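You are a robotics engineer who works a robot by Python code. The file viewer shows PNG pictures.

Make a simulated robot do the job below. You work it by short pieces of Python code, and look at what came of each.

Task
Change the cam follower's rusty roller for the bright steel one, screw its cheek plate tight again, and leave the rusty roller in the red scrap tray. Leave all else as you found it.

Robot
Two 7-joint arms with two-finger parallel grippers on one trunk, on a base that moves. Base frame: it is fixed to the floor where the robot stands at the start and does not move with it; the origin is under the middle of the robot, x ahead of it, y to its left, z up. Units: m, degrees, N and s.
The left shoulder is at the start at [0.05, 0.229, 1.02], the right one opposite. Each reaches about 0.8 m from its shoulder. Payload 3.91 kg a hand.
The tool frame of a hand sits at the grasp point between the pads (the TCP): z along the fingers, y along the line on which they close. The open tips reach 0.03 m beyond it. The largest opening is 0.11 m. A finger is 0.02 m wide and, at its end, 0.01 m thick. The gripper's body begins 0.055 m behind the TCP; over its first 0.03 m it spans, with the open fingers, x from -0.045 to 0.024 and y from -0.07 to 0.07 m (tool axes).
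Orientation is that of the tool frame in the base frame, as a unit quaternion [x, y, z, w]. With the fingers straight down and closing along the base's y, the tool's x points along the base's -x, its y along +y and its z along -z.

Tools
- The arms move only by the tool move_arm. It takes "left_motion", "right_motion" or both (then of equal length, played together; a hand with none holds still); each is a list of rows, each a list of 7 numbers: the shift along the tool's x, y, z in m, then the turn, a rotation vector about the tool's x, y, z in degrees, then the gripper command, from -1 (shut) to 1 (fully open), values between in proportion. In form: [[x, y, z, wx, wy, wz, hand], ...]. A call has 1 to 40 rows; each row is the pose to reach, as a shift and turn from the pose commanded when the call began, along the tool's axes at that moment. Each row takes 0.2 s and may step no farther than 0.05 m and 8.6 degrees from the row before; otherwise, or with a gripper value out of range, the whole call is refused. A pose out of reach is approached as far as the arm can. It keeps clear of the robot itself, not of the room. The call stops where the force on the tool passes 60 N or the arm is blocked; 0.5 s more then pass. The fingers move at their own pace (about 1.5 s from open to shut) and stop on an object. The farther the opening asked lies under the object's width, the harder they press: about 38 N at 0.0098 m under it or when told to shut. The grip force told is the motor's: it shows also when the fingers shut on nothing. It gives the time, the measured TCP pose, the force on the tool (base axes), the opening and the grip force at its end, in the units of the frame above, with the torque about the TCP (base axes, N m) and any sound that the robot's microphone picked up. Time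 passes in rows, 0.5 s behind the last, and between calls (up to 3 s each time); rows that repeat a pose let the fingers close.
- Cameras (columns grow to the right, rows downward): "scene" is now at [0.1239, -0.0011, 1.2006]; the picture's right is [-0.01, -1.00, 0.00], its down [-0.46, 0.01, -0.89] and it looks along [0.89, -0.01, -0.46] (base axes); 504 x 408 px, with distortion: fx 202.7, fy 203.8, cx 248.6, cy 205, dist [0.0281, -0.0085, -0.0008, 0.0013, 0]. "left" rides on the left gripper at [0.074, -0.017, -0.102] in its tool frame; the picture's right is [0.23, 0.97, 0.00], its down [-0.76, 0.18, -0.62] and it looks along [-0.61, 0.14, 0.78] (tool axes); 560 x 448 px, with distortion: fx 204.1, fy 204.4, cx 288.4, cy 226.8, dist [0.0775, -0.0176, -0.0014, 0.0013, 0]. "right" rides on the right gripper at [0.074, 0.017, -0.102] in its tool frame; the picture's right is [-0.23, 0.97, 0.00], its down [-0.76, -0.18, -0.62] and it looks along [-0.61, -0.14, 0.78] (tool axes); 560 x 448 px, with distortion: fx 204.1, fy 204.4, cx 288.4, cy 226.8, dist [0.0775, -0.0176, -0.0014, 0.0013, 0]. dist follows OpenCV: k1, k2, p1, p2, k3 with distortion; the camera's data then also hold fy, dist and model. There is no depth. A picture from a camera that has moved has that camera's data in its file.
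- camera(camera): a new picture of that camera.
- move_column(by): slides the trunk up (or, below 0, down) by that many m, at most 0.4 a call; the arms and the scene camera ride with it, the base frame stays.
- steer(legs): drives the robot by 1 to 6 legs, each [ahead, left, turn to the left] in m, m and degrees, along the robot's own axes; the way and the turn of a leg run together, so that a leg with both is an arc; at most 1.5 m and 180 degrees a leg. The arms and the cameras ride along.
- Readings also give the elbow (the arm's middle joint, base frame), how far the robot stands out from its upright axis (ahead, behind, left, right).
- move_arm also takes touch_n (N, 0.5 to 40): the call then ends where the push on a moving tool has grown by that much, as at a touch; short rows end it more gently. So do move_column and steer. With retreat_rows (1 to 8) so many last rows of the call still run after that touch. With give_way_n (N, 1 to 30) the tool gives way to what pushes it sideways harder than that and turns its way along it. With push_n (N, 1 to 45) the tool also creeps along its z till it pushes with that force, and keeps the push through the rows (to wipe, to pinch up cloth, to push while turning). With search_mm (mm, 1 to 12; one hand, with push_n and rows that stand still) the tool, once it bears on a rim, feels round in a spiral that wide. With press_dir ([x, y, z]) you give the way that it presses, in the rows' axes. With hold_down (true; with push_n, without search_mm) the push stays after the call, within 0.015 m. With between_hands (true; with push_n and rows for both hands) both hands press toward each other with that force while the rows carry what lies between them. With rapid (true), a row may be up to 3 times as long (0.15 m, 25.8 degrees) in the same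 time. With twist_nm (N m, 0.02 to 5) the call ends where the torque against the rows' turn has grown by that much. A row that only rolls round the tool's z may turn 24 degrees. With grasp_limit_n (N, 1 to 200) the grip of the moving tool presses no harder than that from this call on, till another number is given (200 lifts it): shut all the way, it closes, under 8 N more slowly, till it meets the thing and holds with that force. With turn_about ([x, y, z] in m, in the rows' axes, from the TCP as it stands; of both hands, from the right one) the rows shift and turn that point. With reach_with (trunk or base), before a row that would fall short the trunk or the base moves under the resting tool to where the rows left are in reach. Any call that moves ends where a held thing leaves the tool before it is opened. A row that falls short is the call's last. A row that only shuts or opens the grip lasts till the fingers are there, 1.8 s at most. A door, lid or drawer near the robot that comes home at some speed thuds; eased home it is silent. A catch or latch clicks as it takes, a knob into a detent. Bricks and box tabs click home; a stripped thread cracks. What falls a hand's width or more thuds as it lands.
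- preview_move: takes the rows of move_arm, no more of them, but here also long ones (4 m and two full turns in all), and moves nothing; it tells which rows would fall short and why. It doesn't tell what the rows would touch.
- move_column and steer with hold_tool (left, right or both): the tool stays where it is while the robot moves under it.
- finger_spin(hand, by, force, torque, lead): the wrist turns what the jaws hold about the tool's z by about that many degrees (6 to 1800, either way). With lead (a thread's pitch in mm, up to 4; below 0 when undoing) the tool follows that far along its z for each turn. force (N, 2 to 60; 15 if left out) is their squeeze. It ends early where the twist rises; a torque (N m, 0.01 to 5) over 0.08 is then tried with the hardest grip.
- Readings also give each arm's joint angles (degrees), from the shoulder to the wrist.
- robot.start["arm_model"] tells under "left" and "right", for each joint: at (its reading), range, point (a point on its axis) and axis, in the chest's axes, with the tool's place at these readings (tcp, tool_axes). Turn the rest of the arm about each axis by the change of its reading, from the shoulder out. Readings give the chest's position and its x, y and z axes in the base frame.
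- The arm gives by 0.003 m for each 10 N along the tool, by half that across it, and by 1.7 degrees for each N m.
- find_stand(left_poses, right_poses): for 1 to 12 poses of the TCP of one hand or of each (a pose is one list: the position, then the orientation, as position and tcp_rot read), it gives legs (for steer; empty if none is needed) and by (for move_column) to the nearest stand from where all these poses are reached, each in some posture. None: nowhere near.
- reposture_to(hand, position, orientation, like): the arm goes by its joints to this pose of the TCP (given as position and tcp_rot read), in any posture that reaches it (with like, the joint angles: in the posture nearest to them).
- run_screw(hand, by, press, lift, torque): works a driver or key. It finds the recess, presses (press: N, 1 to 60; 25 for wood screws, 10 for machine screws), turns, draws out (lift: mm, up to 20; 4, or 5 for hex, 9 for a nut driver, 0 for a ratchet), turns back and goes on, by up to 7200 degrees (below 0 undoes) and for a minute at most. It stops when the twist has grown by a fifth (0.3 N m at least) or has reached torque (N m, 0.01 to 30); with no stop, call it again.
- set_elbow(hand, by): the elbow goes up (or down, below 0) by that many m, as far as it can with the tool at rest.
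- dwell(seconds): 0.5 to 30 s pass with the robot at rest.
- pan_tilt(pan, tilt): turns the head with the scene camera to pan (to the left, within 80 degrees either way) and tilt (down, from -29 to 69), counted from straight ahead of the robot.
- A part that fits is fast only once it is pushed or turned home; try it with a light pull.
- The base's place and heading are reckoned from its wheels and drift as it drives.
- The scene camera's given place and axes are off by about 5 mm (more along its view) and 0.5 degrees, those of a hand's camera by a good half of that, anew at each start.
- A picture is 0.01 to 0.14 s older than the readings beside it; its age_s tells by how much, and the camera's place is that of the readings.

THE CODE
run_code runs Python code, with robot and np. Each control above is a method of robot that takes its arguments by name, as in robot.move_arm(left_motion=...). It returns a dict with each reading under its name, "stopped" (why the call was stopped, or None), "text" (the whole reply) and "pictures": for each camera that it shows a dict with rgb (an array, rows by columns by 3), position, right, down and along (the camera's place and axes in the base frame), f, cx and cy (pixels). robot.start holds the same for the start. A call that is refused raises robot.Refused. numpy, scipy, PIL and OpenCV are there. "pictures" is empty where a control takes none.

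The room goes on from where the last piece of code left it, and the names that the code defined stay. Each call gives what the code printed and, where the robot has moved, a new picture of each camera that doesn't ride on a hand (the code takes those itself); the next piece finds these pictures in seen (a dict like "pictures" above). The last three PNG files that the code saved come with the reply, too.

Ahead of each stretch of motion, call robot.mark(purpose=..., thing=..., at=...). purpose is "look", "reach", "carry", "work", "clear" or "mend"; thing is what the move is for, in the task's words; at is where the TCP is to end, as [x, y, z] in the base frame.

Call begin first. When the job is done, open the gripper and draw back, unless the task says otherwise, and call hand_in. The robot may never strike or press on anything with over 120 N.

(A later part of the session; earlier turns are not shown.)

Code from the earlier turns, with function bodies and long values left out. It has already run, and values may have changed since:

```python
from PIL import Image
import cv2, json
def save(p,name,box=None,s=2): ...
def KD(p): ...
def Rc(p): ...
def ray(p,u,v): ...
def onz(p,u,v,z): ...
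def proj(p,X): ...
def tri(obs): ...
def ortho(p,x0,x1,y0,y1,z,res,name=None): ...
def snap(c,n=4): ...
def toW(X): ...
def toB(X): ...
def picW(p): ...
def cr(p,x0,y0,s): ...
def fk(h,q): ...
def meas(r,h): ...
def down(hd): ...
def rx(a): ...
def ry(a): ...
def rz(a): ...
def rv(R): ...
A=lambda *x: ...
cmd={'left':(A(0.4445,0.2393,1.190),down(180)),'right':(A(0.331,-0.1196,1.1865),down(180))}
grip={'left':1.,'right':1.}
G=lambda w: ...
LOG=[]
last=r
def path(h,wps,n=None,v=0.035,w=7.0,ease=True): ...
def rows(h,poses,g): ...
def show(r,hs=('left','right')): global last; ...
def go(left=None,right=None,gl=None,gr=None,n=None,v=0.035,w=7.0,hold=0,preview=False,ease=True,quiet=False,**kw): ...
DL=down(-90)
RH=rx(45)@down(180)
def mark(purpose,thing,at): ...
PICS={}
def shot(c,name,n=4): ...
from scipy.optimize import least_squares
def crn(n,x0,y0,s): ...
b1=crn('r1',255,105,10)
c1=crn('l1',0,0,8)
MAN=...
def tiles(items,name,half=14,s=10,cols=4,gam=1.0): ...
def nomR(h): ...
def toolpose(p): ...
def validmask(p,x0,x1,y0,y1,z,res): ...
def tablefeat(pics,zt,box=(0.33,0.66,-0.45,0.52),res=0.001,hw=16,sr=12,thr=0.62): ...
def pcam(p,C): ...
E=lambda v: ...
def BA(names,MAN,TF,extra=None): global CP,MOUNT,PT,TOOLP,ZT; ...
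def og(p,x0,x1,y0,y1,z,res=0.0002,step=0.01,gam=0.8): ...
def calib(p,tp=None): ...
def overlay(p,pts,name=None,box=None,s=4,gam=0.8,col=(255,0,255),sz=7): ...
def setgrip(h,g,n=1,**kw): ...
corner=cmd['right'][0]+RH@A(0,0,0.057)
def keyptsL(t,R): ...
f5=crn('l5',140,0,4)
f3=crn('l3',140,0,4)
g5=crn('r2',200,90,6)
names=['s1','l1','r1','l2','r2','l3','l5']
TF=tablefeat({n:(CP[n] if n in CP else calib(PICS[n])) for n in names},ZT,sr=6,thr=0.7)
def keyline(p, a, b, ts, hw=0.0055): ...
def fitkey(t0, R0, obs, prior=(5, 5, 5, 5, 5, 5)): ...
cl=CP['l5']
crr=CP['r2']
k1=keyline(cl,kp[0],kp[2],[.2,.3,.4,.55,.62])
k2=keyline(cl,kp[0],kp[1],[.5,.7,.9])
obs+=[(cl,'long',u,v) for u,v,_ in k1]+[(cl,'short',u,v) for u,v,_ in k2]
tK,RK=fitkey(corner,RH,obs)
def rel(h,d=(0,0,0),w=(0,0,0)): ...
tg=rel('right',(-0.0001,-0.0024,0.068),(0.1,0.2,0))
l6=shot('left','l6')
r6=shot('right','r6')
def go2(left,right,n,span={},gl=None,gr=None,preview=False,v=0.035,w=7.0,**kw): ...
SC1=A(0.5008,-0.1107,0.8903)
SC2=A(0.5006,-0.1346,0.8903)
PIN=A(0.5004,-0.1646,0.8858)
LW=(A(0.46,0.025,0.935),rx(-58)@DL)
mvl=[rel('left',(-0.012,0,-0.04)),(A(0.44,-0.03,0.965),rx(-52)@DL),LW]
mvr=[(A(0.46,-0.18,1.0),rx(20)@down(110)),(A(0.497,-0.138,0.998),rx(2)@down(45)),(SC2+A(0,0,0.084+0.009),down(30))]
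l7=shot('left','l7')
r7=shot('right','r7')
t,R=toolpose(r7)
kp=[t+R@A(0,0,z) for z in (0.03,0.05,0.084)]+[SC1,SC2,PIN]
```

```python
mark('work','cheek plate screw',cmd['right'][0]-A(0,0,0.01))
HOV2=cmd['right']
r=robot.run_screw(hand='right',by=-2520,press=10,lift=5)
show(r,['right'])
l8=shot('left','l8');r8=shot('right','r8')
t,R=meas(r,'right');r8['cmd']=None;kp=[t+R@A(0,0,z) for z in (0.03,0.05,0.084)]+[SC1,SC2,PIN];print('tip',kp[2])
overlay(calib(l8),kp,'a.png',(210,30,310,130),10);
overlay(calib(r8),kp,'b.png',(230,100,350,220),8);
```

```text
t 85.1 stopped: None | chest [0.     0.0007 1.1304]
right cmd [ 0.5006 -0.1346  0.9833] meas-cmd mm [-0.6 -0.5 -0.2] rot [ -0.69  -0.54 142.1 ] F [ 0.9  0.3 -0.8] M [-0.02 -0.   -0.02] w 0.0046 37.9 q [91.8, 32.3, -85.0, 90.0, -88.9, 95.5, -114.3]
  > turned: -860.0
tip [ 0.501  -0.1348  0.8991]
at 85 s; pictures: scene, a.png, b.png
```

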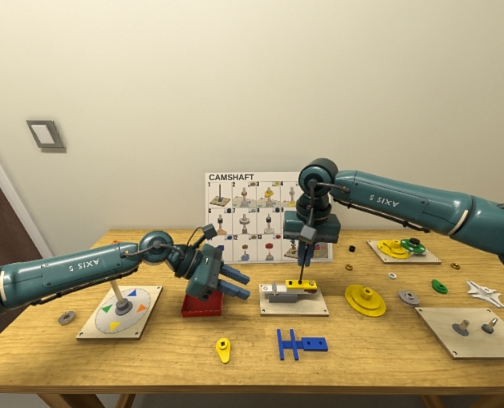

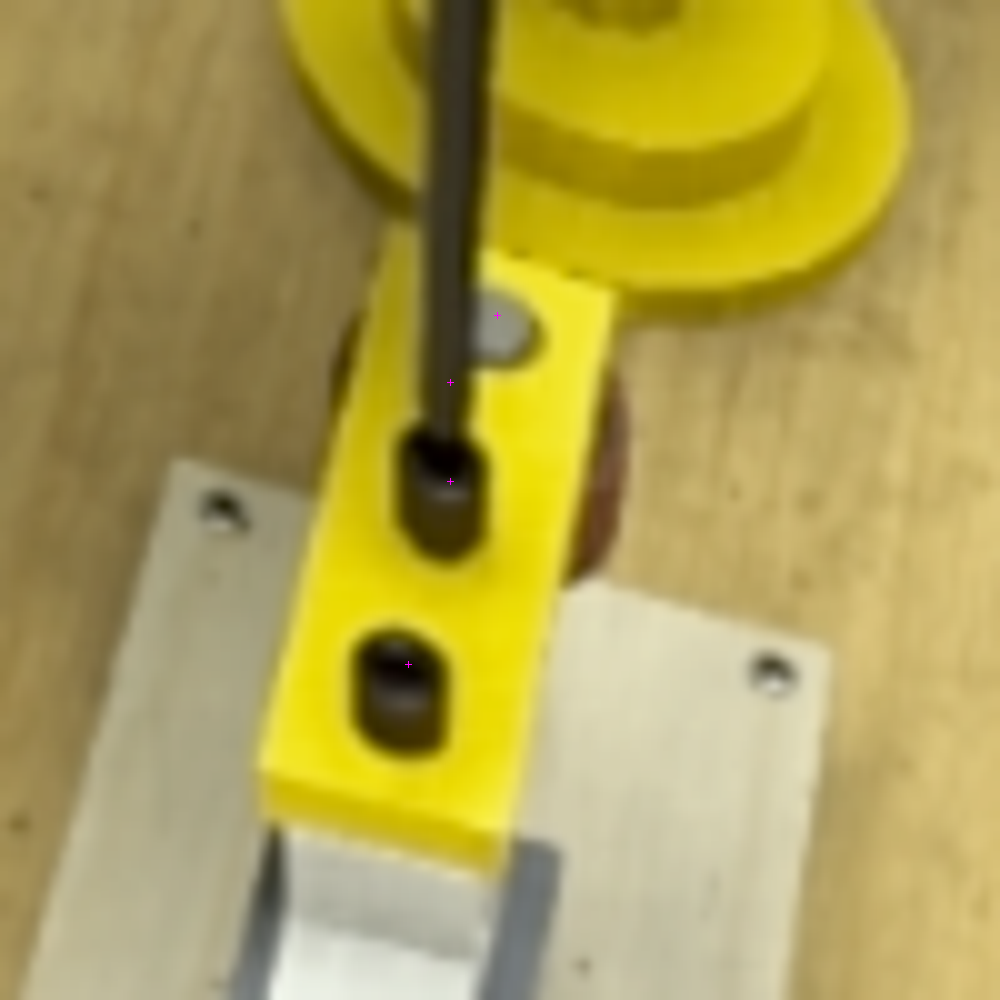

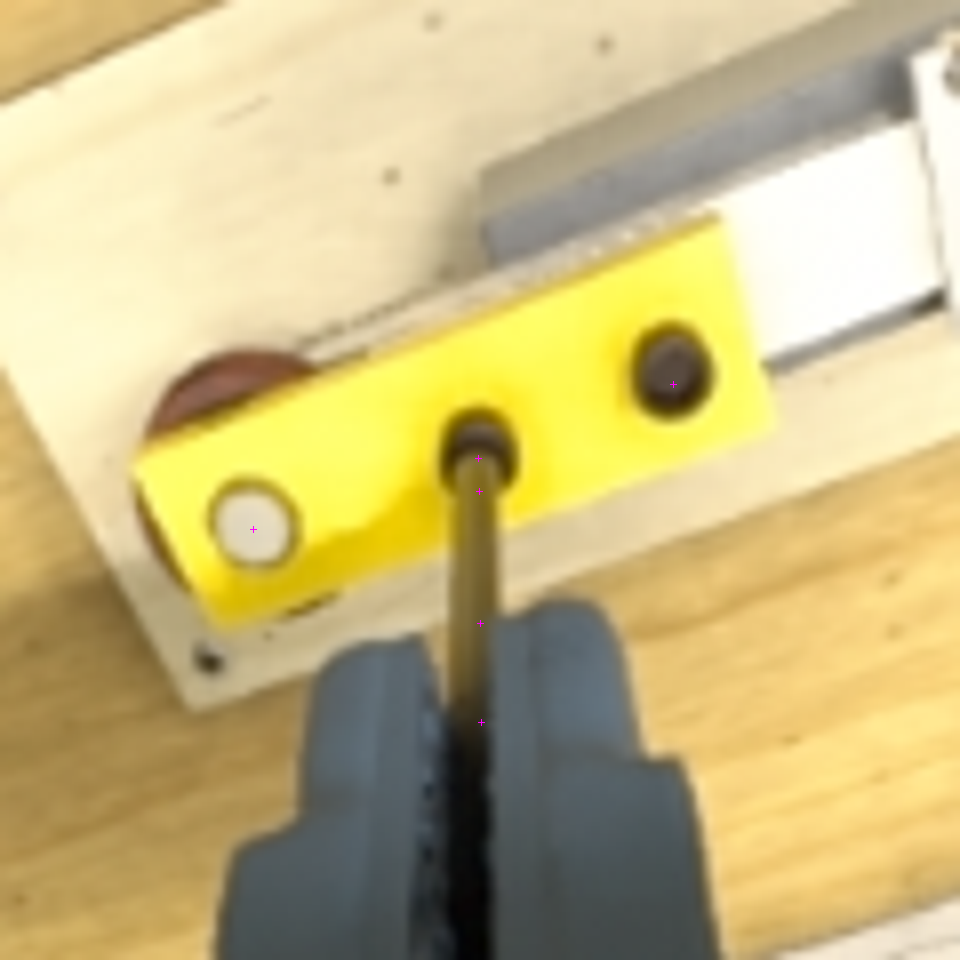

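```python
f7=crn('l7',200,0,6);g7=crn('r7',230,100,9);g8=crn('r8',230,100,8)
MAN['pin']+=[g7(794,581),g8(254,525)];MAN['bFR']+=[f7(523,581),g7(850,731)];MAN['bBR'].append(f7(194,486));MAN['piv'].append(f7(231,1001));MAN['hole2'].append(f7(809,789))
MAN['bBR'].append(g8(208,661))
MAN['hole1']=[f7(803,881),g5(280,115),f3(603,78)]
names=['s1','l1','r1','l2','r2','l3','l5','l7','r7','r8']
TF=tablefeat({n:(CP[n] if n in CP else calib(PICS[n])) for n in names},ZT,sr=6,thr=0.7);print(len(TF))
BA(names,MAN,TF)
def refine(p,ref=('l1','r1','l2','l7','r7','r8','l5'),pr=True):
    # pose of a new hand picture from the bench texture
    tp=toolpose(p);q=calib(p,tp)
    F=tablefeat({**{n:CP[n] for n in ref},'new':q},ZT,sr=6,thr=0.7);X=[];U=[]
    for k,(X0,o) in F.items():
        a=[x for x in o if x[0]=='new'];b=[onz(CP[n],u,v,ZT) for n,u,v in o if n!='new']
        if a and b: X.append(np.median(b,0));U.append(a[0][1:])
    X=np.array(X);U=np.array(U)
    mk=lambda x:(tp[0]+x[:3]*1e-3,E(x[3:])@tp[1])
    if len(X)<3: print('few features');q['tp']=tp;return q
    s=least_squares(lambda x:np.concatenate([x/A(.8,.8,.8,.15,.15,.15),(proj(calib(p,mk(x)),X)-U).ravel()/0.2]),np.zeros(6),loss='soft_l1')
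    q=calib(p,mk(s.x));q['tp']=mk(s.x)
    if pr: print('refined',len(X),s.x.round(2),'med',round(np.median(np.abs(s.fun[6:]))*.2,2),'tool',q['tp'][0])
    return q
def circ(c,r,n=24): return [c+r*A(np.cos(a),np.sin(a),0) for a in np.linspace(0,2*np.pi,n,endpoint=False)]
def headcontour(p,c,h=0.006,r=0.005):
    pts=proj(p,np.array(circ(c,r+.003)+circ(c-A(0,0,h),r+.003)));b=[*np.floor(pts.min(0)).astype(int),*np.ceil(pts.max(0)).astype(int)+1]
    g=cv2.resize(p['rgb'][b[1]:b[3],b[0]:b[2],0].astype(np.float32),None,fx=8,fy=8,interpolation=cv2.INTER_CUBIC)
    m=(g<(np.percentile(g,80)+np.percentile(g,12))/2).astype(np.uint8);cs=cv2.findContours(m,cv2.RETR_EXTERNAL,cv2.CHAIN_APPROX_NONE)[0]
    cc=max(cs,key=cv2.contourArea)[::4,0];return (cc+.5)/8-.5+b[:2]
def fithead(ps,c0,h=0.006,zs=10):
    C=[headcontour(p,c0,h) for p in ps]
    def rs(x):
        c=c0+x[:3]*1e-3;r=.005+x[3]*1e-3;out=[[x[2]/zs,x[3]/1]]
        for p,cc in zip(ps,C):
            u=proj(p,np.array(circ(c-A(0,0,.0003),r,64)+circ(c-A(0,0,h),r,64)));an=np.linspace(0,2*np.pi,24,endpoint=False);D=np.stack([np.cos(an),np.sin(an)])
            out.append(((u@D).max(0)-(cc@D).max(0))/0.3)
        return np.concatenate(out)
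    s=least_squares(rs,np.zeros(4),diff_step=None,loss='soft_l1');print('head',c0+s.x[:3]*1e-3,'r',round(5+s.x[3],2),'rms',np.sqrt(np.mean(s.fun**2)).round(2));return c0+s.x[:3]*1e-3
SC1=fithead([CP[n] for n in ['l7','r7','r8','r2','l1']],SC1)
SC2=fithead([CP[n] for n in ['l5','r2','l1']],SC2)
q8=refine(l8)
fithead([q8],SC1)
im1=overlay(CP['l7'],circ(SC1,.005,12)+circ(SC2,.005,12),None,(235,50,275,115),14,gam=.6,sz=3)
im2=overlay(q8,circ(SC1,.005,12)+circ(SC2+A(0,0,.0024),.005,12),None,(235,50,275,115),14,gam=.6,sz=3)
Image.fromarray(np.hstack([im1,im2])).save('a.png')
for pl,pr,tp in ((CP['l7'],CP['r7'],TOOLP['r7']),(q8,CP['r8'],TOOLP['r8'])):
    t,R=tp;a=t+R@A(0,0,-.008);b=t+R@A(0,0,.084)
    obs=[(pl,'long',u,v) for u,v,_ in keyline(pl,a,b,[.55,.6,.7,.8,.9],hw=.005)]+[(pr,'long',u,v) for u,v,_ in keyline(pr,a,b,[.68,.75,.8,.9],hw=.005)]
    if pl is CP['l7']: obs.append((pl,'le',*f7(321,423)[1:]))
    tk,Rk=fitkey(a,R,obs);print('tip',tk+Rk@A(0,0,.092),'in tool',R.T@(tk+Rk@A(0,0,.092)-t))
```

```text
177
mount [-5.14  2.61  5.31 -0.3   0.02  0.17 -3.68 -1.86  0.13  0.04 -0.39 -0.13] 
 sd [0.24 0.15 0.46 0.05 0.07 0.06 0.25 0.17 0.47 0.05 0.06 0.06] 
geom [ -0.56   0.82  -0.71  -0.89  -4.2    0.11   0.74 -10.07] [0.08 0.13 0.43 0.34 0.32 0.18 0.49 0.49]
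{'fing': (14, 0.21), 'body': (8, 0.08), 's1': (133, 0.04), 'l1': (119, 0.03), 'r1': (106, 0.03), 'l2': (25, 0.03), 'r2': (73, 0.03), 'l3': (5, 0.04), 'l5': (31, 0.03), 'l7': (66, 0.03), 'r7': (48, 0.03), 'r8': (73, 0.03)}
s1 [ 9.46 -0.98 -6.88 -0.17  0.51  0.42]
l1 [-0.27  0.36 -0.37 -0.05  0.07 -0.06]
r1 [ 0.18  0.3   0.29  0.02  0.   -0.05]
l2 [-0.08 -0.33 -0.    0.03 -0.01 -0.02]
r2 [ 0.26 -0.22  0.39 -0.09 -0.02  0.13]
l3 [ 0.45 -0.45 -0.31  0.   -0.03 -0.04]
l5 [-0.36  0.81 -0.43  0.07  0.07 -0.05]
l7 [-0.59 -0.5   0.18 -0.02 -0.09 -0.02]
r7 [ 0.07 -0.15 -0.1   0.02  0.05 -0.01]
r8 [ 0.24  0.18  0.44 -0.05 -0.02 -0.02]
longend [ 0.3737 -0.0395  0.8339] [0.3 0.5 0.8] [0.6, 0.0, 0.1, 0.6, 0.3]
dot [ 0.3738 -0.0862  0.8343] [0.3 0.4 0.9] [0.1, 0.0, 0.1, 0.0]
shortend [ 0.4066 -0.1307  0.8318] [0.3 0.3 0.7] [0.3, 0.1, 0.7, 0.2, 0.5, 0.1]
hole2 [ 0.3908 -0.1614  0.8286] [0.4 0.4 0.7] [0.3, 0.2, 0.0, 0.1]
sc1 [ 0.5014 -0.1108  0.8899] [0.4 0.3 0.6] [0.1, 0.2, 0.1, 0.1, 0.2]
sc2 [ 0.5005 -0.1344  0.8898] [0.4 0.3 0.6] [0.4, 0.1, 0.3, 0.3, 0.4]
pin [ 0.5005 -0.1645  0.8853] [0.3 0.3 0.6] [0.2, 0.5, 0.1, 0.3, 0.3, 0.0, 0.2]
bFL [ 0.4638 -0.0416  0.8318] [0.3 0.3 0.6] [0.1, 0.0, 0.0, 0.3, 0.2, 0.2]
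bFR [ 0.4633 -0.1954  0.832 ] [0.3 0.4 0.6] [0.3, 0.2, 0.1, 0.1, 0.2, 0.3, 0.1]
piv [ 0.5009 -0.0477  0.8679] [0.3 0.3 0.6] [0.2, 0.2, 0.1, 0.1, 0.2, 0.0]
bBR [ 0.5375 -0.196   0.8318] [0.4 0.5 0.8] [0.2, 0.3, 0.7, 0.2, 0.3]
hole1 [ 0.3907 -0.1357  0.8283] [0.3 0.3 0.7] [0.1, 0.2, 0.0]
head [ 0.5007 -0.1107  0.891 ] r 4.53 rms 0.64
head [ 0.5002 -0.1346  0.8908] r 4.79 rms 5.32
refined 63 [-0.79 -0.63  0.35  0.03 -0.11 -0.05] med 0.03 tool [0.4576 0.0234 0.9347]
head [ 0.5012 -0.1149  0.8873] r 4.66 rms 0.22
key d [ 1.28  0.35  1.27  0.64 -0.34  0.  ] sd [0.68 1.06 0.51 0.88 0.58 5.  ] res [ 0.2 -0.  -0.4 -0.2  0.7 -0.1 -0.1  0.2 -0.1  0.4 -0. ]
tip [ 0.501  -0.1337  0.8977] in tool [ 0.0007 -0.0007  0.0853]
key d [ 2.15  1.34  0.07  1.68 -0.9   0.  ] sd [0.73 1.17 5.   0.94 0.62 5.  ] res [-0.4 -0.8  1.7  0.8 -1.2 -1.   1.   0.3 -0.4]
tip [ 0.5005 -0.136   0.8984] in tool [ 0.0007 -0.0014  0.084 ]
at 85 s; pictures: a.png
```

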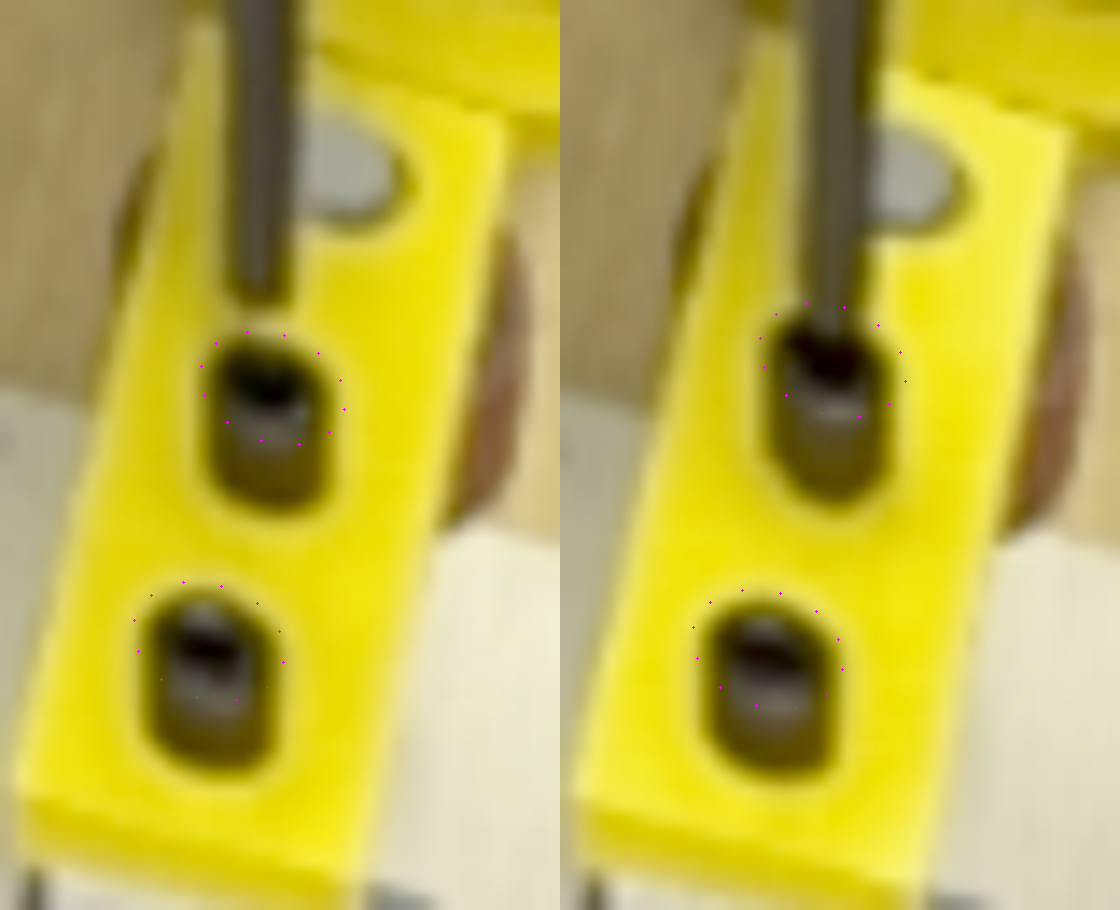

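```python
TIP=A(0.0006,-0.0005,0.0855)
SC1=A(0.5008,-0.1107,0.8904);SC2=A(0.5005,-0.1346,0.8904)
cmd['right']=TOOLP['r8']
def heading(R): return np.degrees(np.arctan2(R[1,0],R[0,0]))
def keypose(tip,hd): R=down(hd);return tip-R@TIP,R
go(right=[keypose(SC2+A(0,0,0.0075),heading(cmd['right'][1]))],n=1,quiet=True)
r=robot.run_screw(hand='right',by=-1080,press=10,lift=5)
def after_screw(r,tag):
    show(r,['right'])
    l=shot('left','l'+tag);rr=shot('right','r'+tag);rr['cmd']=None
    ql=refine(l);qr=refine(rr);cmd['right']=qr['tp'];t,R=qr['tp'];tip=t+R@TIP;print('tip',tip,'heading',heading(R),'z',R[:,2])
    kp=[tip]+[c+A(0.007,0,z) for c in (SC1,SC2) for z in (0,.002,.004,.006,.008)]
    Image.fromarray(np.hstack([overlay(ql,kp,None,(230,45,280,115),12,gam=.6,sz=5),overlay(qr,kp[:1],None,(254,125,324,195),12,gam=.6)])).save('a.png')
    return ql,qr
ql,qr=after_screw(r,'9')
```

```text
t 135.2 stopped: None | chest [-0.0002 -0.      1.131 ]
right cmd [ 0.5012 -0.1342  0.9834] meas-cmd mm [-1.  -0.2  1.5] rot [ 0.05 -0.83  4.06] F [ 0.9  0.1 -0.3] M [ 0.02 -0.02 -0.01] w 0.0046 37.8 q [88.3, 31.8, -80.0, 90.2, -92.1, 98.6, -118.3]
  > turned: -748.0
refined 63 [-0.75 -0.6   0.35 -0.02 -0.12 -0.01] med 0.02 tool [0.4576 0.0234 0.9347]
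refined 83 [ 0.13  0.39 -0.52 -0.05 -0.02  0.01] med 0.04 tool [ 0.5001 -0.1343  0.9835]
tip [ 0.5007 -0.1347  0.898 ] heading 176.25607984868364 z [ 0.0144  0.0004 -0.9999]
at 135 s; pictures: scene, a.png
```

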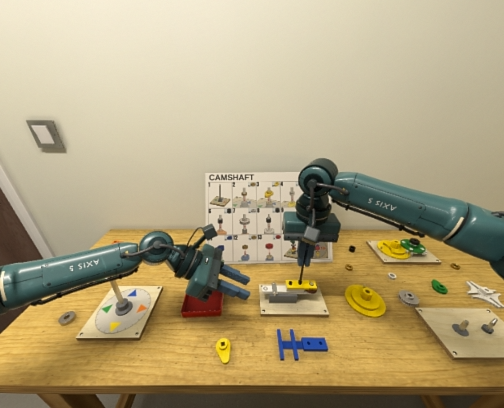

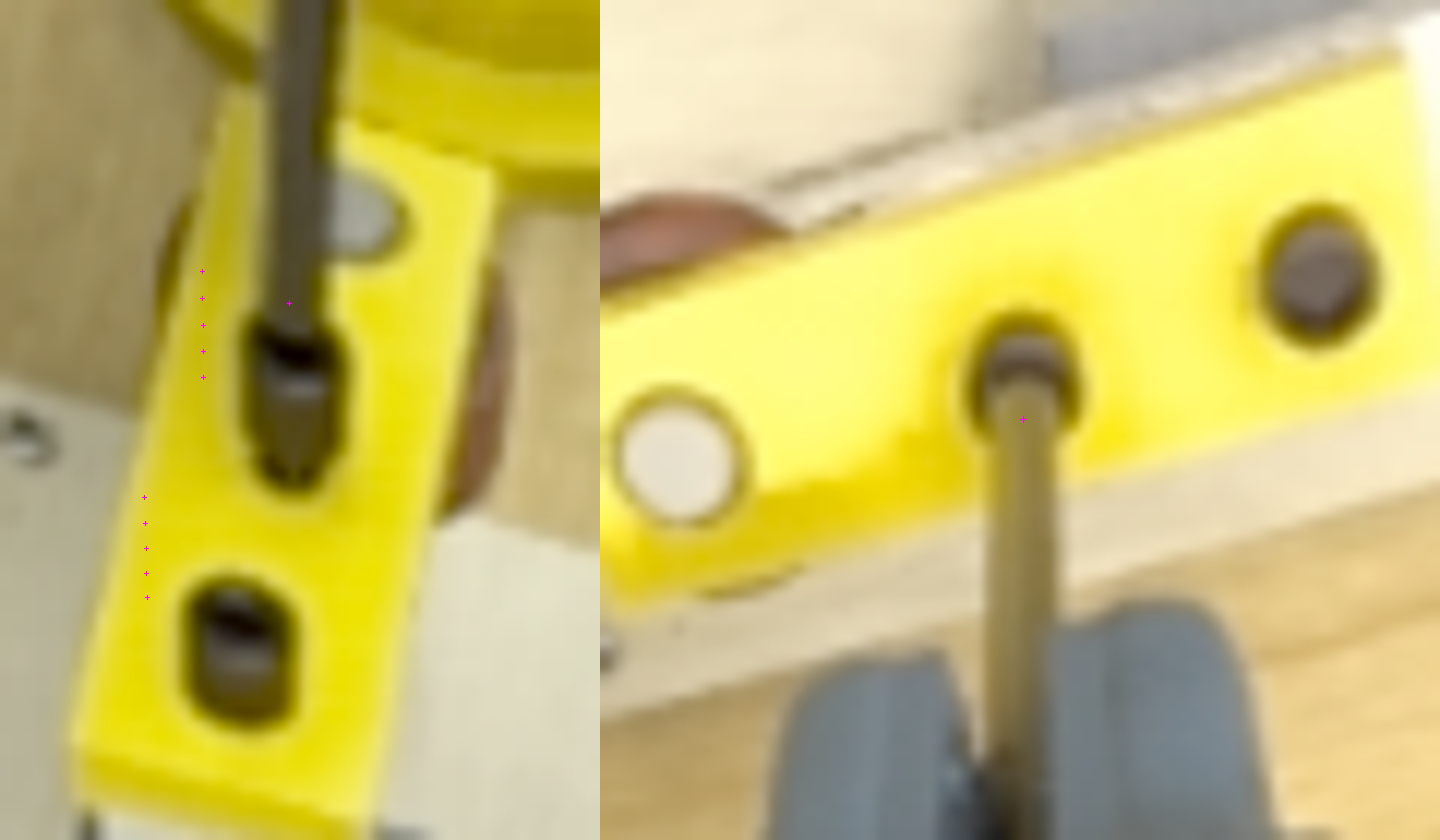

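```python
print(r['text'][-200:])
tg=keypose(SC1+A(0,0,0.005),20)
mark('carry','hex key',tg[0])
go(right=[keypose(SC2+A(0,0,0.012),165),keypose(SC1+A(0,-0.003,0.011),70),tg],w=7.5)
mark('work','cheek plate screw',tg[0]-A(0,0,0.008))
r=robot.run_screw(hand='right',by=-180,press=10,lift=5)
ql,qr=after_screw(r,'10')
```

```text
tands out: [0.545, 0.295, 0.489, 0.442]
chest position: [0.2288, 0.0039, 1.131]
chest axes: [[0.9588, 0.2841, 0.0], [-0.2841, 0.9588, 0.0], [0.0, 0.0, 1.0]]
head pan, tilt: [-0.7, 27.4]
turned: -748.0
t 140.5 stopped: None | chest [-0.0004 -0.001   1.1286]
right cmd [ 0.5004 -0.1114  0.9809] meas-cmd mm [-2.4 -0.6  0.5] rot [ 0.34  0.01 -0.03] F [ 0.2  0.2 -1. ] M [0.   0.01 0.  ] w 0.0046 38.2 q [84.9, 27.7, -75.1, 88.3, -94.9, 102.0, 39.6]
  > right joints allow a turn about the tool's z of: [130.0, -210.0]
t 172.7 stopped: None | chest [-0.0005 -0.001   1.1285]
right cmd [ 0.5004 -0.1114  0.9809] meas-cmd mm [-1.3 -0.3 -2.9] rot [-0.71  0.33 41.64] F [-0.6  0.4  0.6] M [ 0.03 -0.02 -0.01] w 0.0046 37.7 q [86.8, 27.6, -78.5, 88.1, -93.6, 100.6, -1.7]
  > turned: -178.0
refined 63 [-0.72 -0.61  0.29 -0.02 -0.11 -0.01] med 0.02 tool [0.4577 0.0234 0.9346]
refined 42 [ 0.01  0.42 -0.26  0.05 -0.01 -0.12] med 0.05 tool [ 0.4995 -0.1116  0.9774]
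tip [ 0.4994 -0.1118  0.8919] heading 61.52157925354546 z [ 0.0005 -0.0119 -0.9999]
at 173 s; pictures: scene, a.png
```

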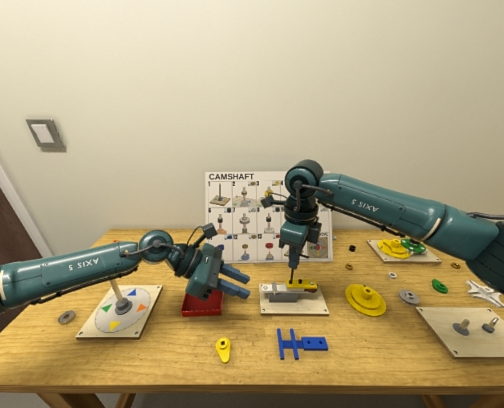

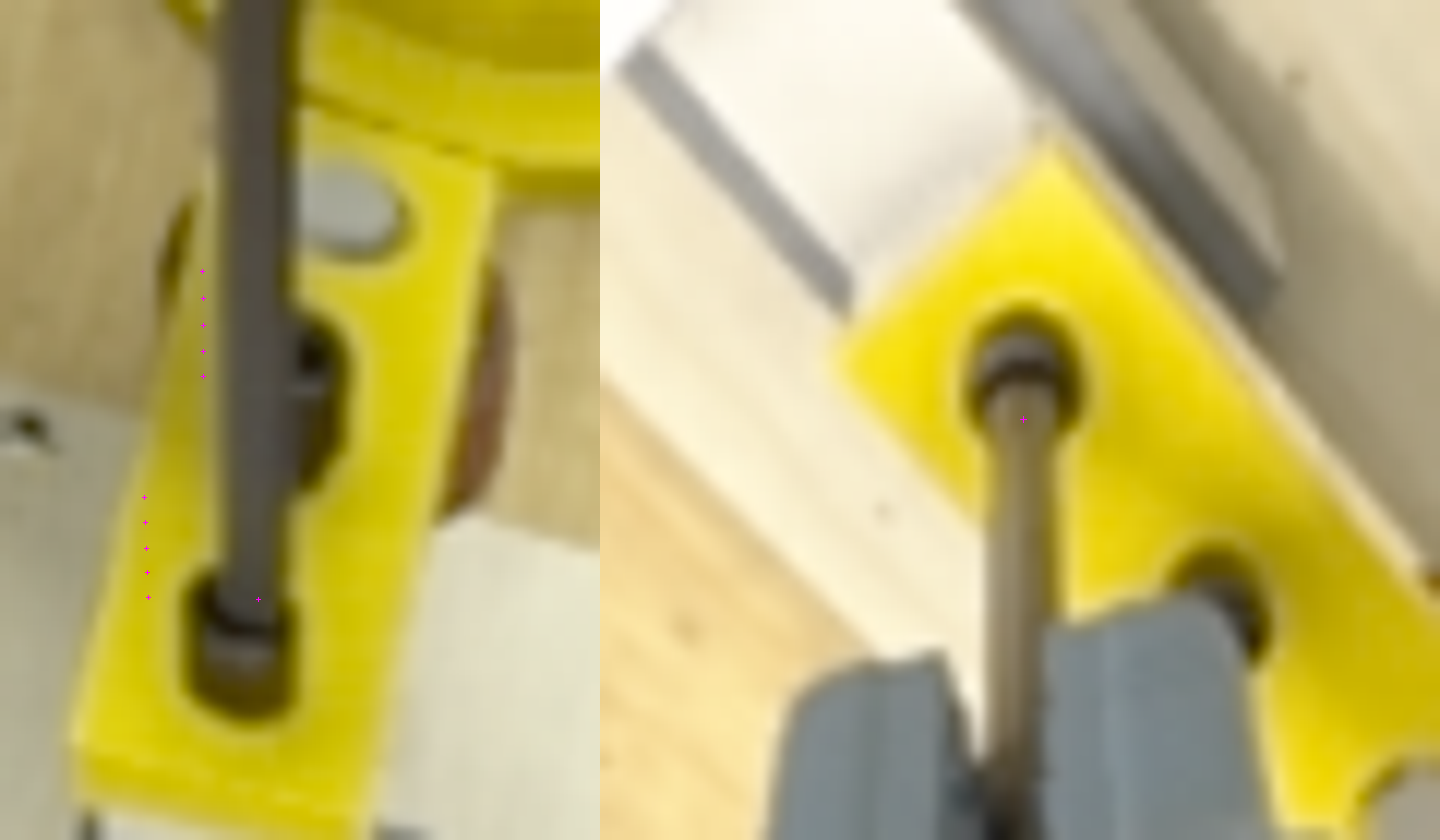

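```python
RWAIT=(A(0.46,-0.345,0.975),rx(55)@down(90))
p0,R0=cmd['right']
mvr=[(p0+A(0,0,0.015),R0),(p0+A(0,-0.01,0.035),R0),(A(0.48,-0.25,1.02),rx(25)@down(75)),RWAIT]
tgt=(A(0.5015,-0.1343,0.934),DL)
mvl=[(A(0.485,-0.06,0.965),rx(-25)@DL),(A(0.501,-0.13,0.95),DL),tgt]
go2(mvl,mvr,19,dict(left=(6,19),right=(0,13)),preview=True)
mark('reach','cheek plate screw',A(0.5005,-0.1346,0.9215))
go2(mvl,mvr,19,dict(left=(6,19),right=(0,13)),gl=G(0.02))
def look(tag,pts=(),boxl=(230,130,350,250),boxr=(220,40,340,160),s=6,gam=0.7,name='a.png',usecmd=True):
    l=shot('left','l'+tag);rr=shot('right','r'+tag)
    if not usecmd: l['cmd']=None
    ql=refine(l);qr=refine(rr)
    t,R=ql['tp'];w_=last['left_gripper_width']/2+.0006
    print('left true-cmd',((t-cmd['left'][0])*1e3).round(1),rv(R@cmd['left'][1].T).round(2),'tipcentre',t+R@A(0,0,.03))
    kp=list(pts)+[t+R@A(a*.0095,b*w_,.0295) for a in(-1,1) for b in (-1,1)]
    Image.fromarray(np.hstack([overlay(ql,kp,None,boxl,s,gam,sz=5),overlay(qr,kp,None,boxr,s,gam,sz=5)])).save(name)
    return ql,qr
ql,qr=look('11',circ(SC1+A(0,0,.0005),.005,8)+circ(SC2+A(0,0,.004),.005,8)+[PIN])
```

```text
every row is in reach
t 177.7 stopped: None | chest [-0.     -0.0004  1.1286]
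left cmd [ 0.5015 -0.1343  0.934 ] meas-cmd mm [-2.  -1.9  1.4] rot [-0.07  0.09  0.01] F [ 0.6 -0.4 -0.4] M [ 0.    0.   -0.02] w 0.0196 0.1 q [97.3, -17.8, -106.5, 45.5, -71.8, 81.8, -29.0]
right cmd [ 0.46  -0.345  0.975] meas-cmd mm [ 1.7  0.9 -0.3] rot [-0.06  0.39  0.2 ] F [-0.1 -0.3  0.7] M [-0.01  0.01 -0.01] w 0.0046 37.6 q [58.7, 69.7, -56.0, 79.4, -46.4, 86.5, -84.2]
  > left joints allow a turn about the tool's z of: [140.0, -200.0]
  > right joints allow a turn about the tool's z of: [260.0, -90.0]
refined 22 [-1.31 -0.47 -0.34 -0.   -0.16 -0.04] med 0.07 tool [ 0.4988 -0.1359  0.9344]
refined 52 [ 0.23  0.07 -0.35  0.05  0.2   0.02] med 0.03 tool [ 0.4613 -0.3448  0.9742]
left true-cmd [-2.7 -1.6  0.4] [-0.07 -0.19 -0.05] tipcentre [ 0.4989 -0.1359  0.9044]
at 178 s; pictures: scene, a.png
```

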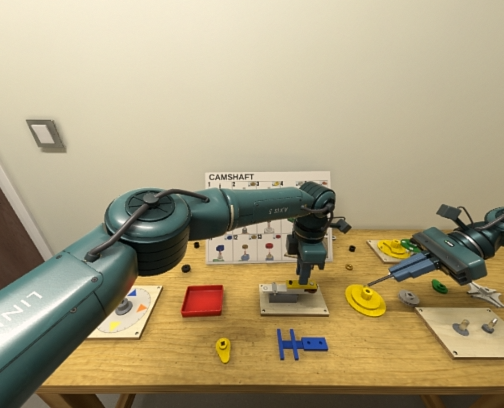

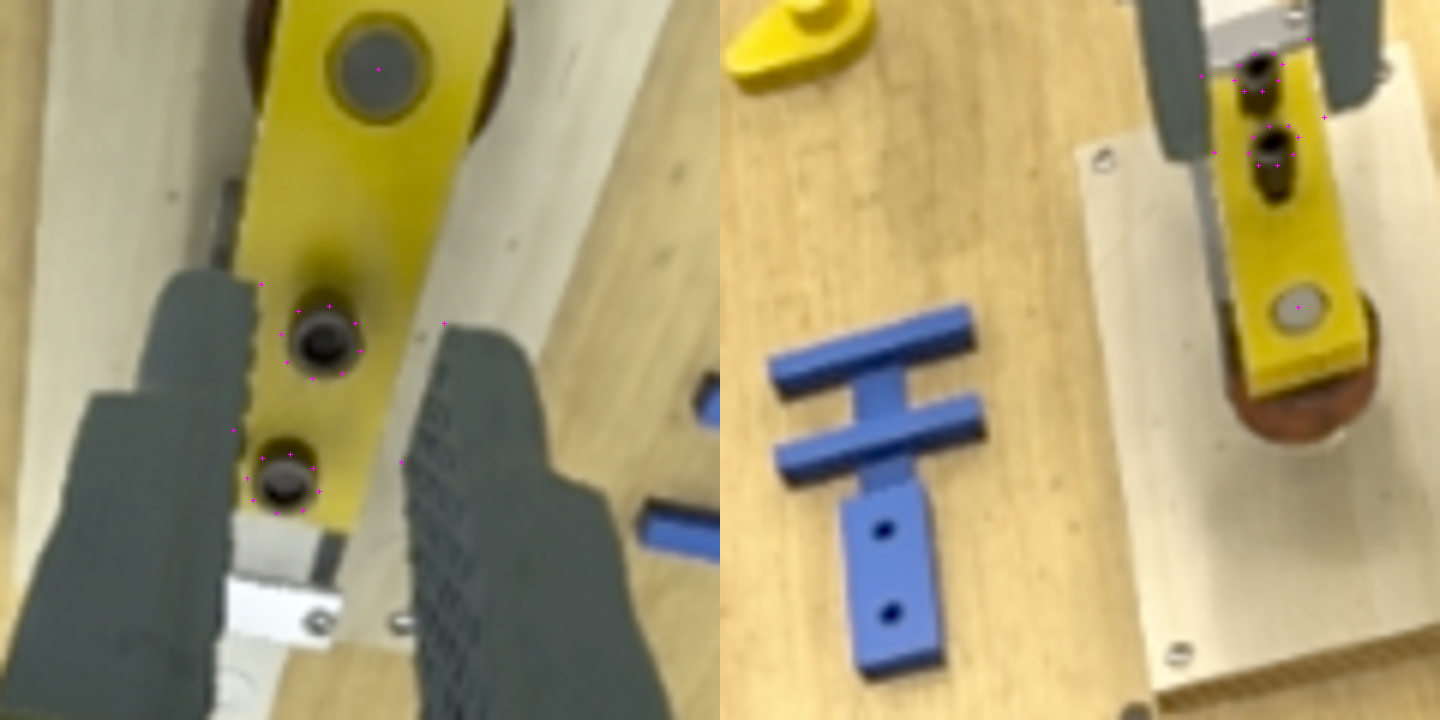

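```python
cmd['left']=ql['tp'];cmd['right']=qr['tp']
fithead([ql,qr],SC1+A(0,0,.0005))
go(left=[(A(0.5005,-0.1346,0.9213),DL)],n=2)
ql,qr=look('12',circ(SC1+A(0,0,.0005),.005,8)+circ(SC2+A(0,0,.004),.005,8)+[PIN],boxl=(250,160,330,240),boxr=(270,35,350,115),s=9)
```

```text
head [ 0.5036 -0.1058  0.8848] r 8.28 rms 5.03
t 178.7 stopped: None | chest [-0.     -0.0004  1.1286]
left cmd [ 0.5005 -0.1346  0.9213] meas-cmd mm [ 1.1  1.  -2.1] rot [-0.07  0.09  0.01] F [-0.3  0.6 -0.2] M [-0.    0.03 -0.03] w 0.0196 0.0 q [95.7, -17.9, -107.3, 45.0, -72.5, 80.6, -29.5]
  > left joints allow a turn about the tool's z of: [140.0, -200.0]
refined 22 [-0.24 -0.63 -0.36  0.   -0.17 -0.12] med 0.08 tool [ 0.5008 -0.135   0.92  ]
refined 52 [-0.17  0.03 -0.06  0.06  0.07 -0.03] med 0.03 tool [ 0.4613 -0.3449  0.9743]
left true-cmd [ 0.3 -0.4 -1.3] [-0.04 -0.17 -0.11] tipcentre [ 0.5009 -0.135   0.89  ]
at 179 s; pictures: scene, a.png
```

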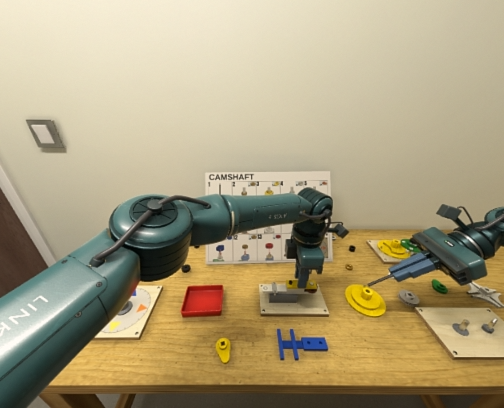

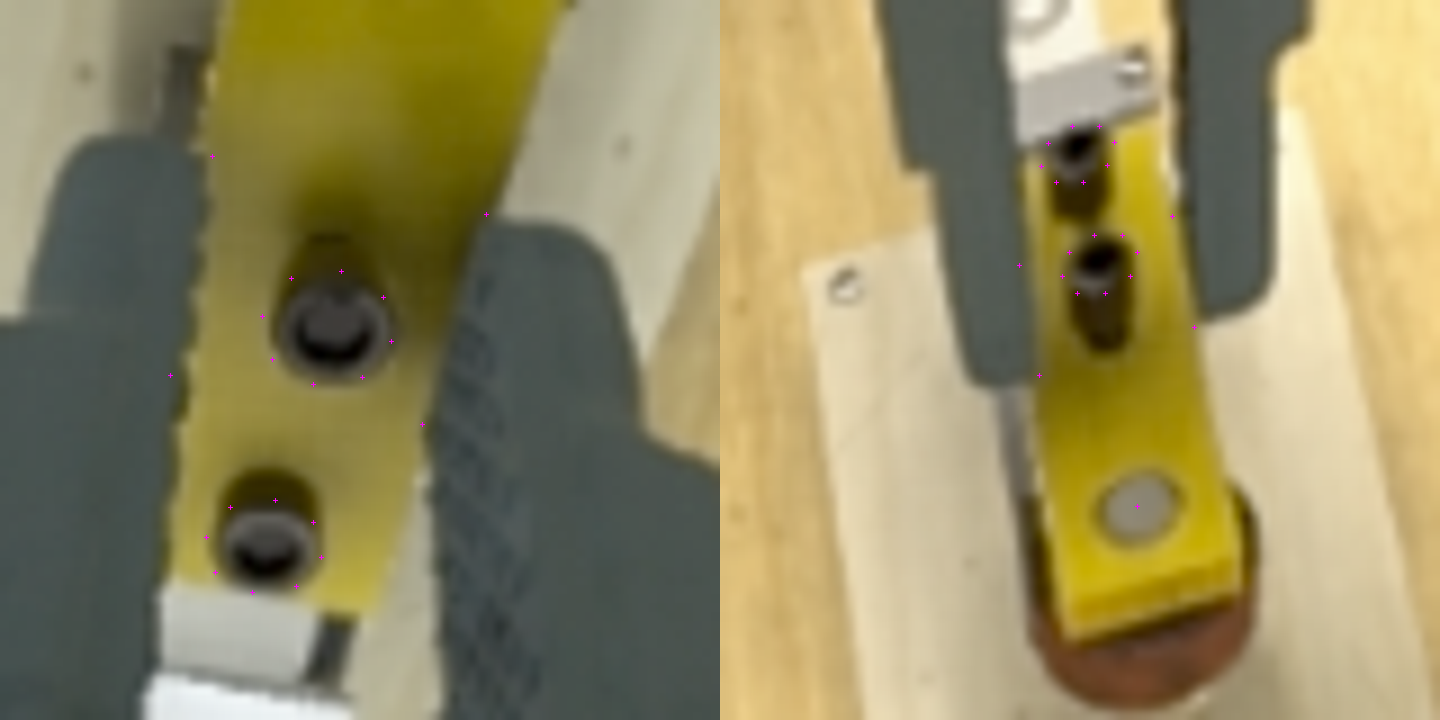

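```python
cmd['left']=ql['tp']
mark('work','cheek plate screw',A(0.5005,-0.1346,0.925))
go(left=[(A(0.5005,-0.1347,0.9207),cmd['left'][1])],n=1,gl=G(0.014),quiet=True)
r=robot.finger_spin(hand='left',by=-1800,lead=-1,force=15)
show(r,['left'])
ql,qr=look('13',[PIN]+[SC2+A(0.007,0,z) for z in (0,.004,.008,.012)],boxl=(250,160,330,240),boxr=(270,25,350,105),s=9,usecmd=False)
```

```text
t 185.7 stopped: it has come off its thread and is still held | chest [ 0.0001 -0.0004  1.1286]
left cmd [ 0.5005 -0.1347  0.9207] meas-cmd mm [-0.8 -0.6  6.6] rot [  -0.09    0.11 -179.97] F [-0.3  0.6  0.2] M [ 0.01 -0.01  0.02] w 0.0087 23.4 q [100.9, -19.9, -116.9, 44.5, -60.2, 77.0, 148.4]
  > fingers rolled: -180.0
  > strokes: 2
  > stopped: it has come off its thread and is still held
refined 27 [ 0.57  0.61 -0.92 -0.11 -0.06  0.06] med 0.03 tool [ 0.5009 -0.1354  0.9268]
refined 52 [-0.14  0.05 -0.08  0.06  0.06 -0.03] med 0.02 tool [ 0.4613 -0.3448  0.9742]
left true-cmd [ 0.4 -0.7  6.1] [   0.1    -0.17 -179.86] tipcentre [ 0.5009 -0.1354  0.8968]
at 186 s; pictures: scene, a.png
```

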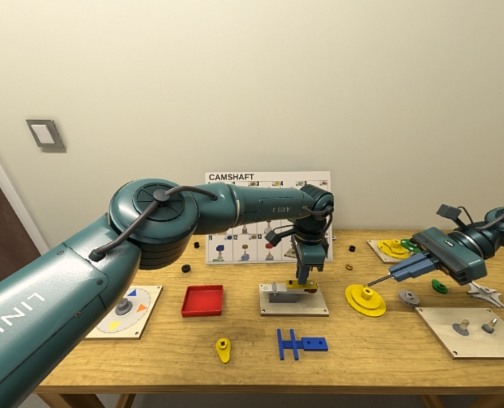

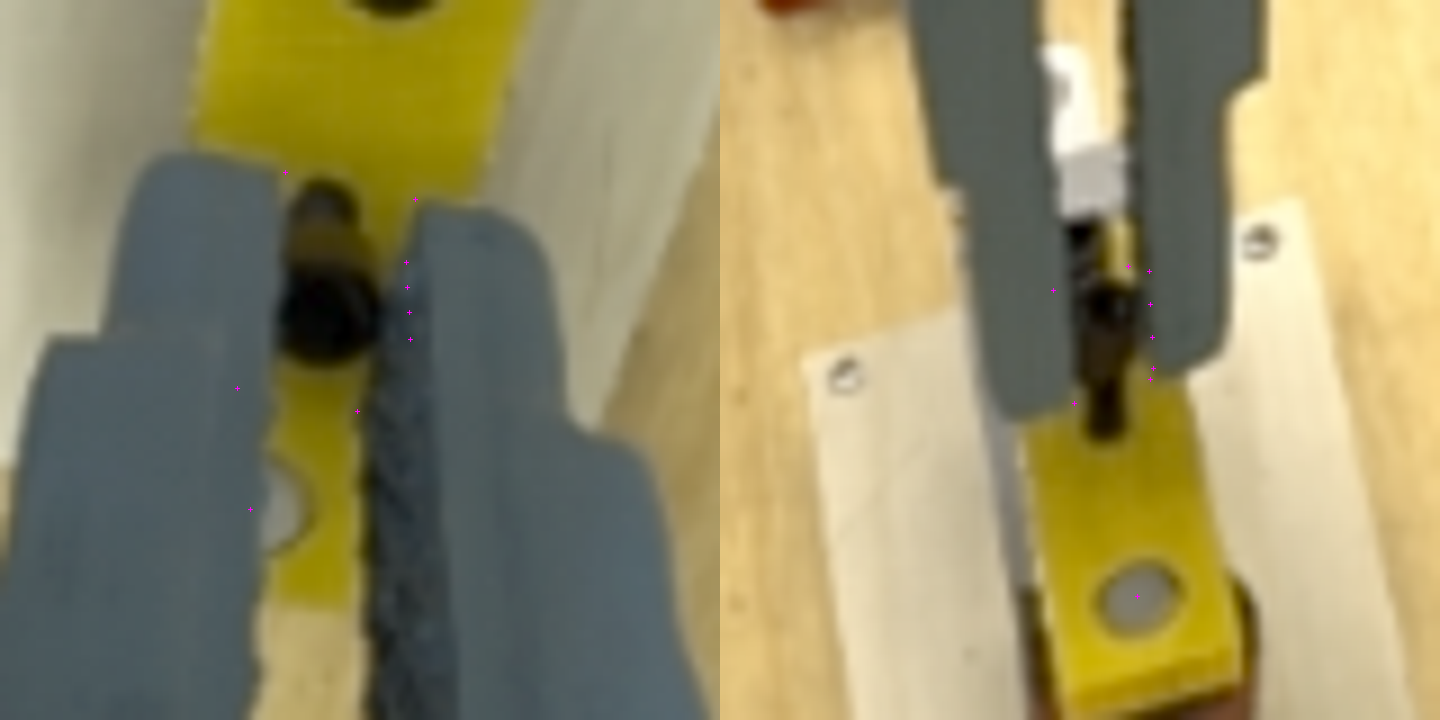

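```python
cmd['left']=ql['tp'];p0,R0=cmd['left']
H1=A(0.3907,-0.1356,0.8287);H2=A(0.3908,-0.1615,0.8287)
mark('carry','cheek plate screw',H2+A(0,0,0.034))
go(left=[(p0+A(0,0,0.012),R0),(p0+A(-0.005,0,0.025),down(75)),(A(0.43,-0.152,0.945),down(0)),(H2+A(0,0,0.07),down(-80)),(H2+A(0,0,0.048),DL)],w=7.6)
ql,qr=look('14',circ(H2,.0033,8)+circ(H1,.0033,8),boxl=(250,140,330,220),boxr=(205,90,285,170),s=9)
```

```text
t 191.8 stopped: None | chest [-0.     -0.0004  1.1286]
left cmd [ 0.3908 -0.1615  0.8767] meas-cmd mm [-1.8  0.6  1.1] rot [ 0.21 -0.28  0.33] F [ 0.  -0.5  0.2] M [0.02 0.03 0.02] w 0.0137 0.1 q [93.7, -15.9, -106.6, 70.8, -80.8, 74.8, -4.8]
  > left joints allow a turn about the tool's z of: [160.0, -180.0]
refined 3 [ 0.36 -0.18 -0.17 -0.   -0.01  0.02] med 0.04 tool [ 0.39   -0.1615  0.8769]
refined 41 [-0.11 -0.05 -0.04  0.07  0.07 -0.03] med 0.03 tool [ 0.4614 -0.3449  0.9743]
left true-cmd [-0.8  0.   0.2] [ 0.08 -0.15  0.22] tipcentre [ 0.39   -0.1614  0.8469]
at 192 s; pictures: scene, a.png
```

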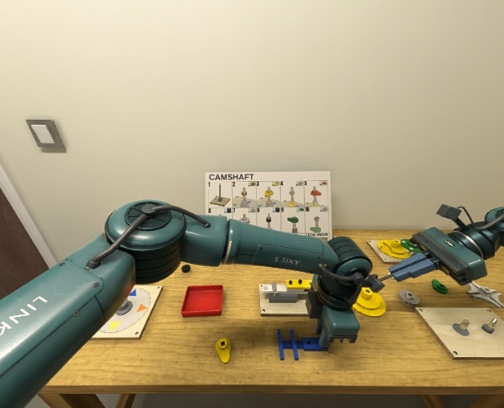

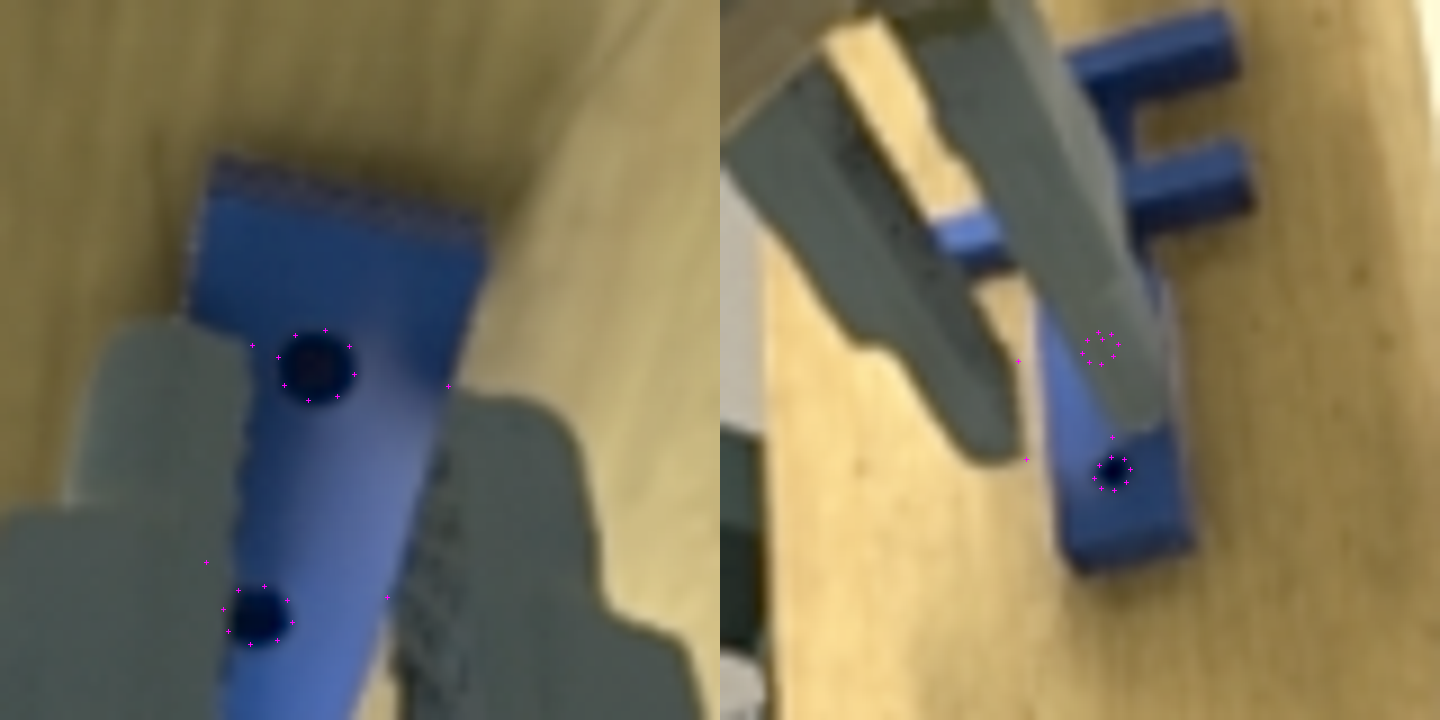

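```python
overlay(qr,[],'a.png',(270,30,370,130),10,gam=.7);save(PICS['l14'],'b.png');save(PICS['r14'],'c.png')
```

```text
at 192 s; pictures: a.png, b.png, c.png
```

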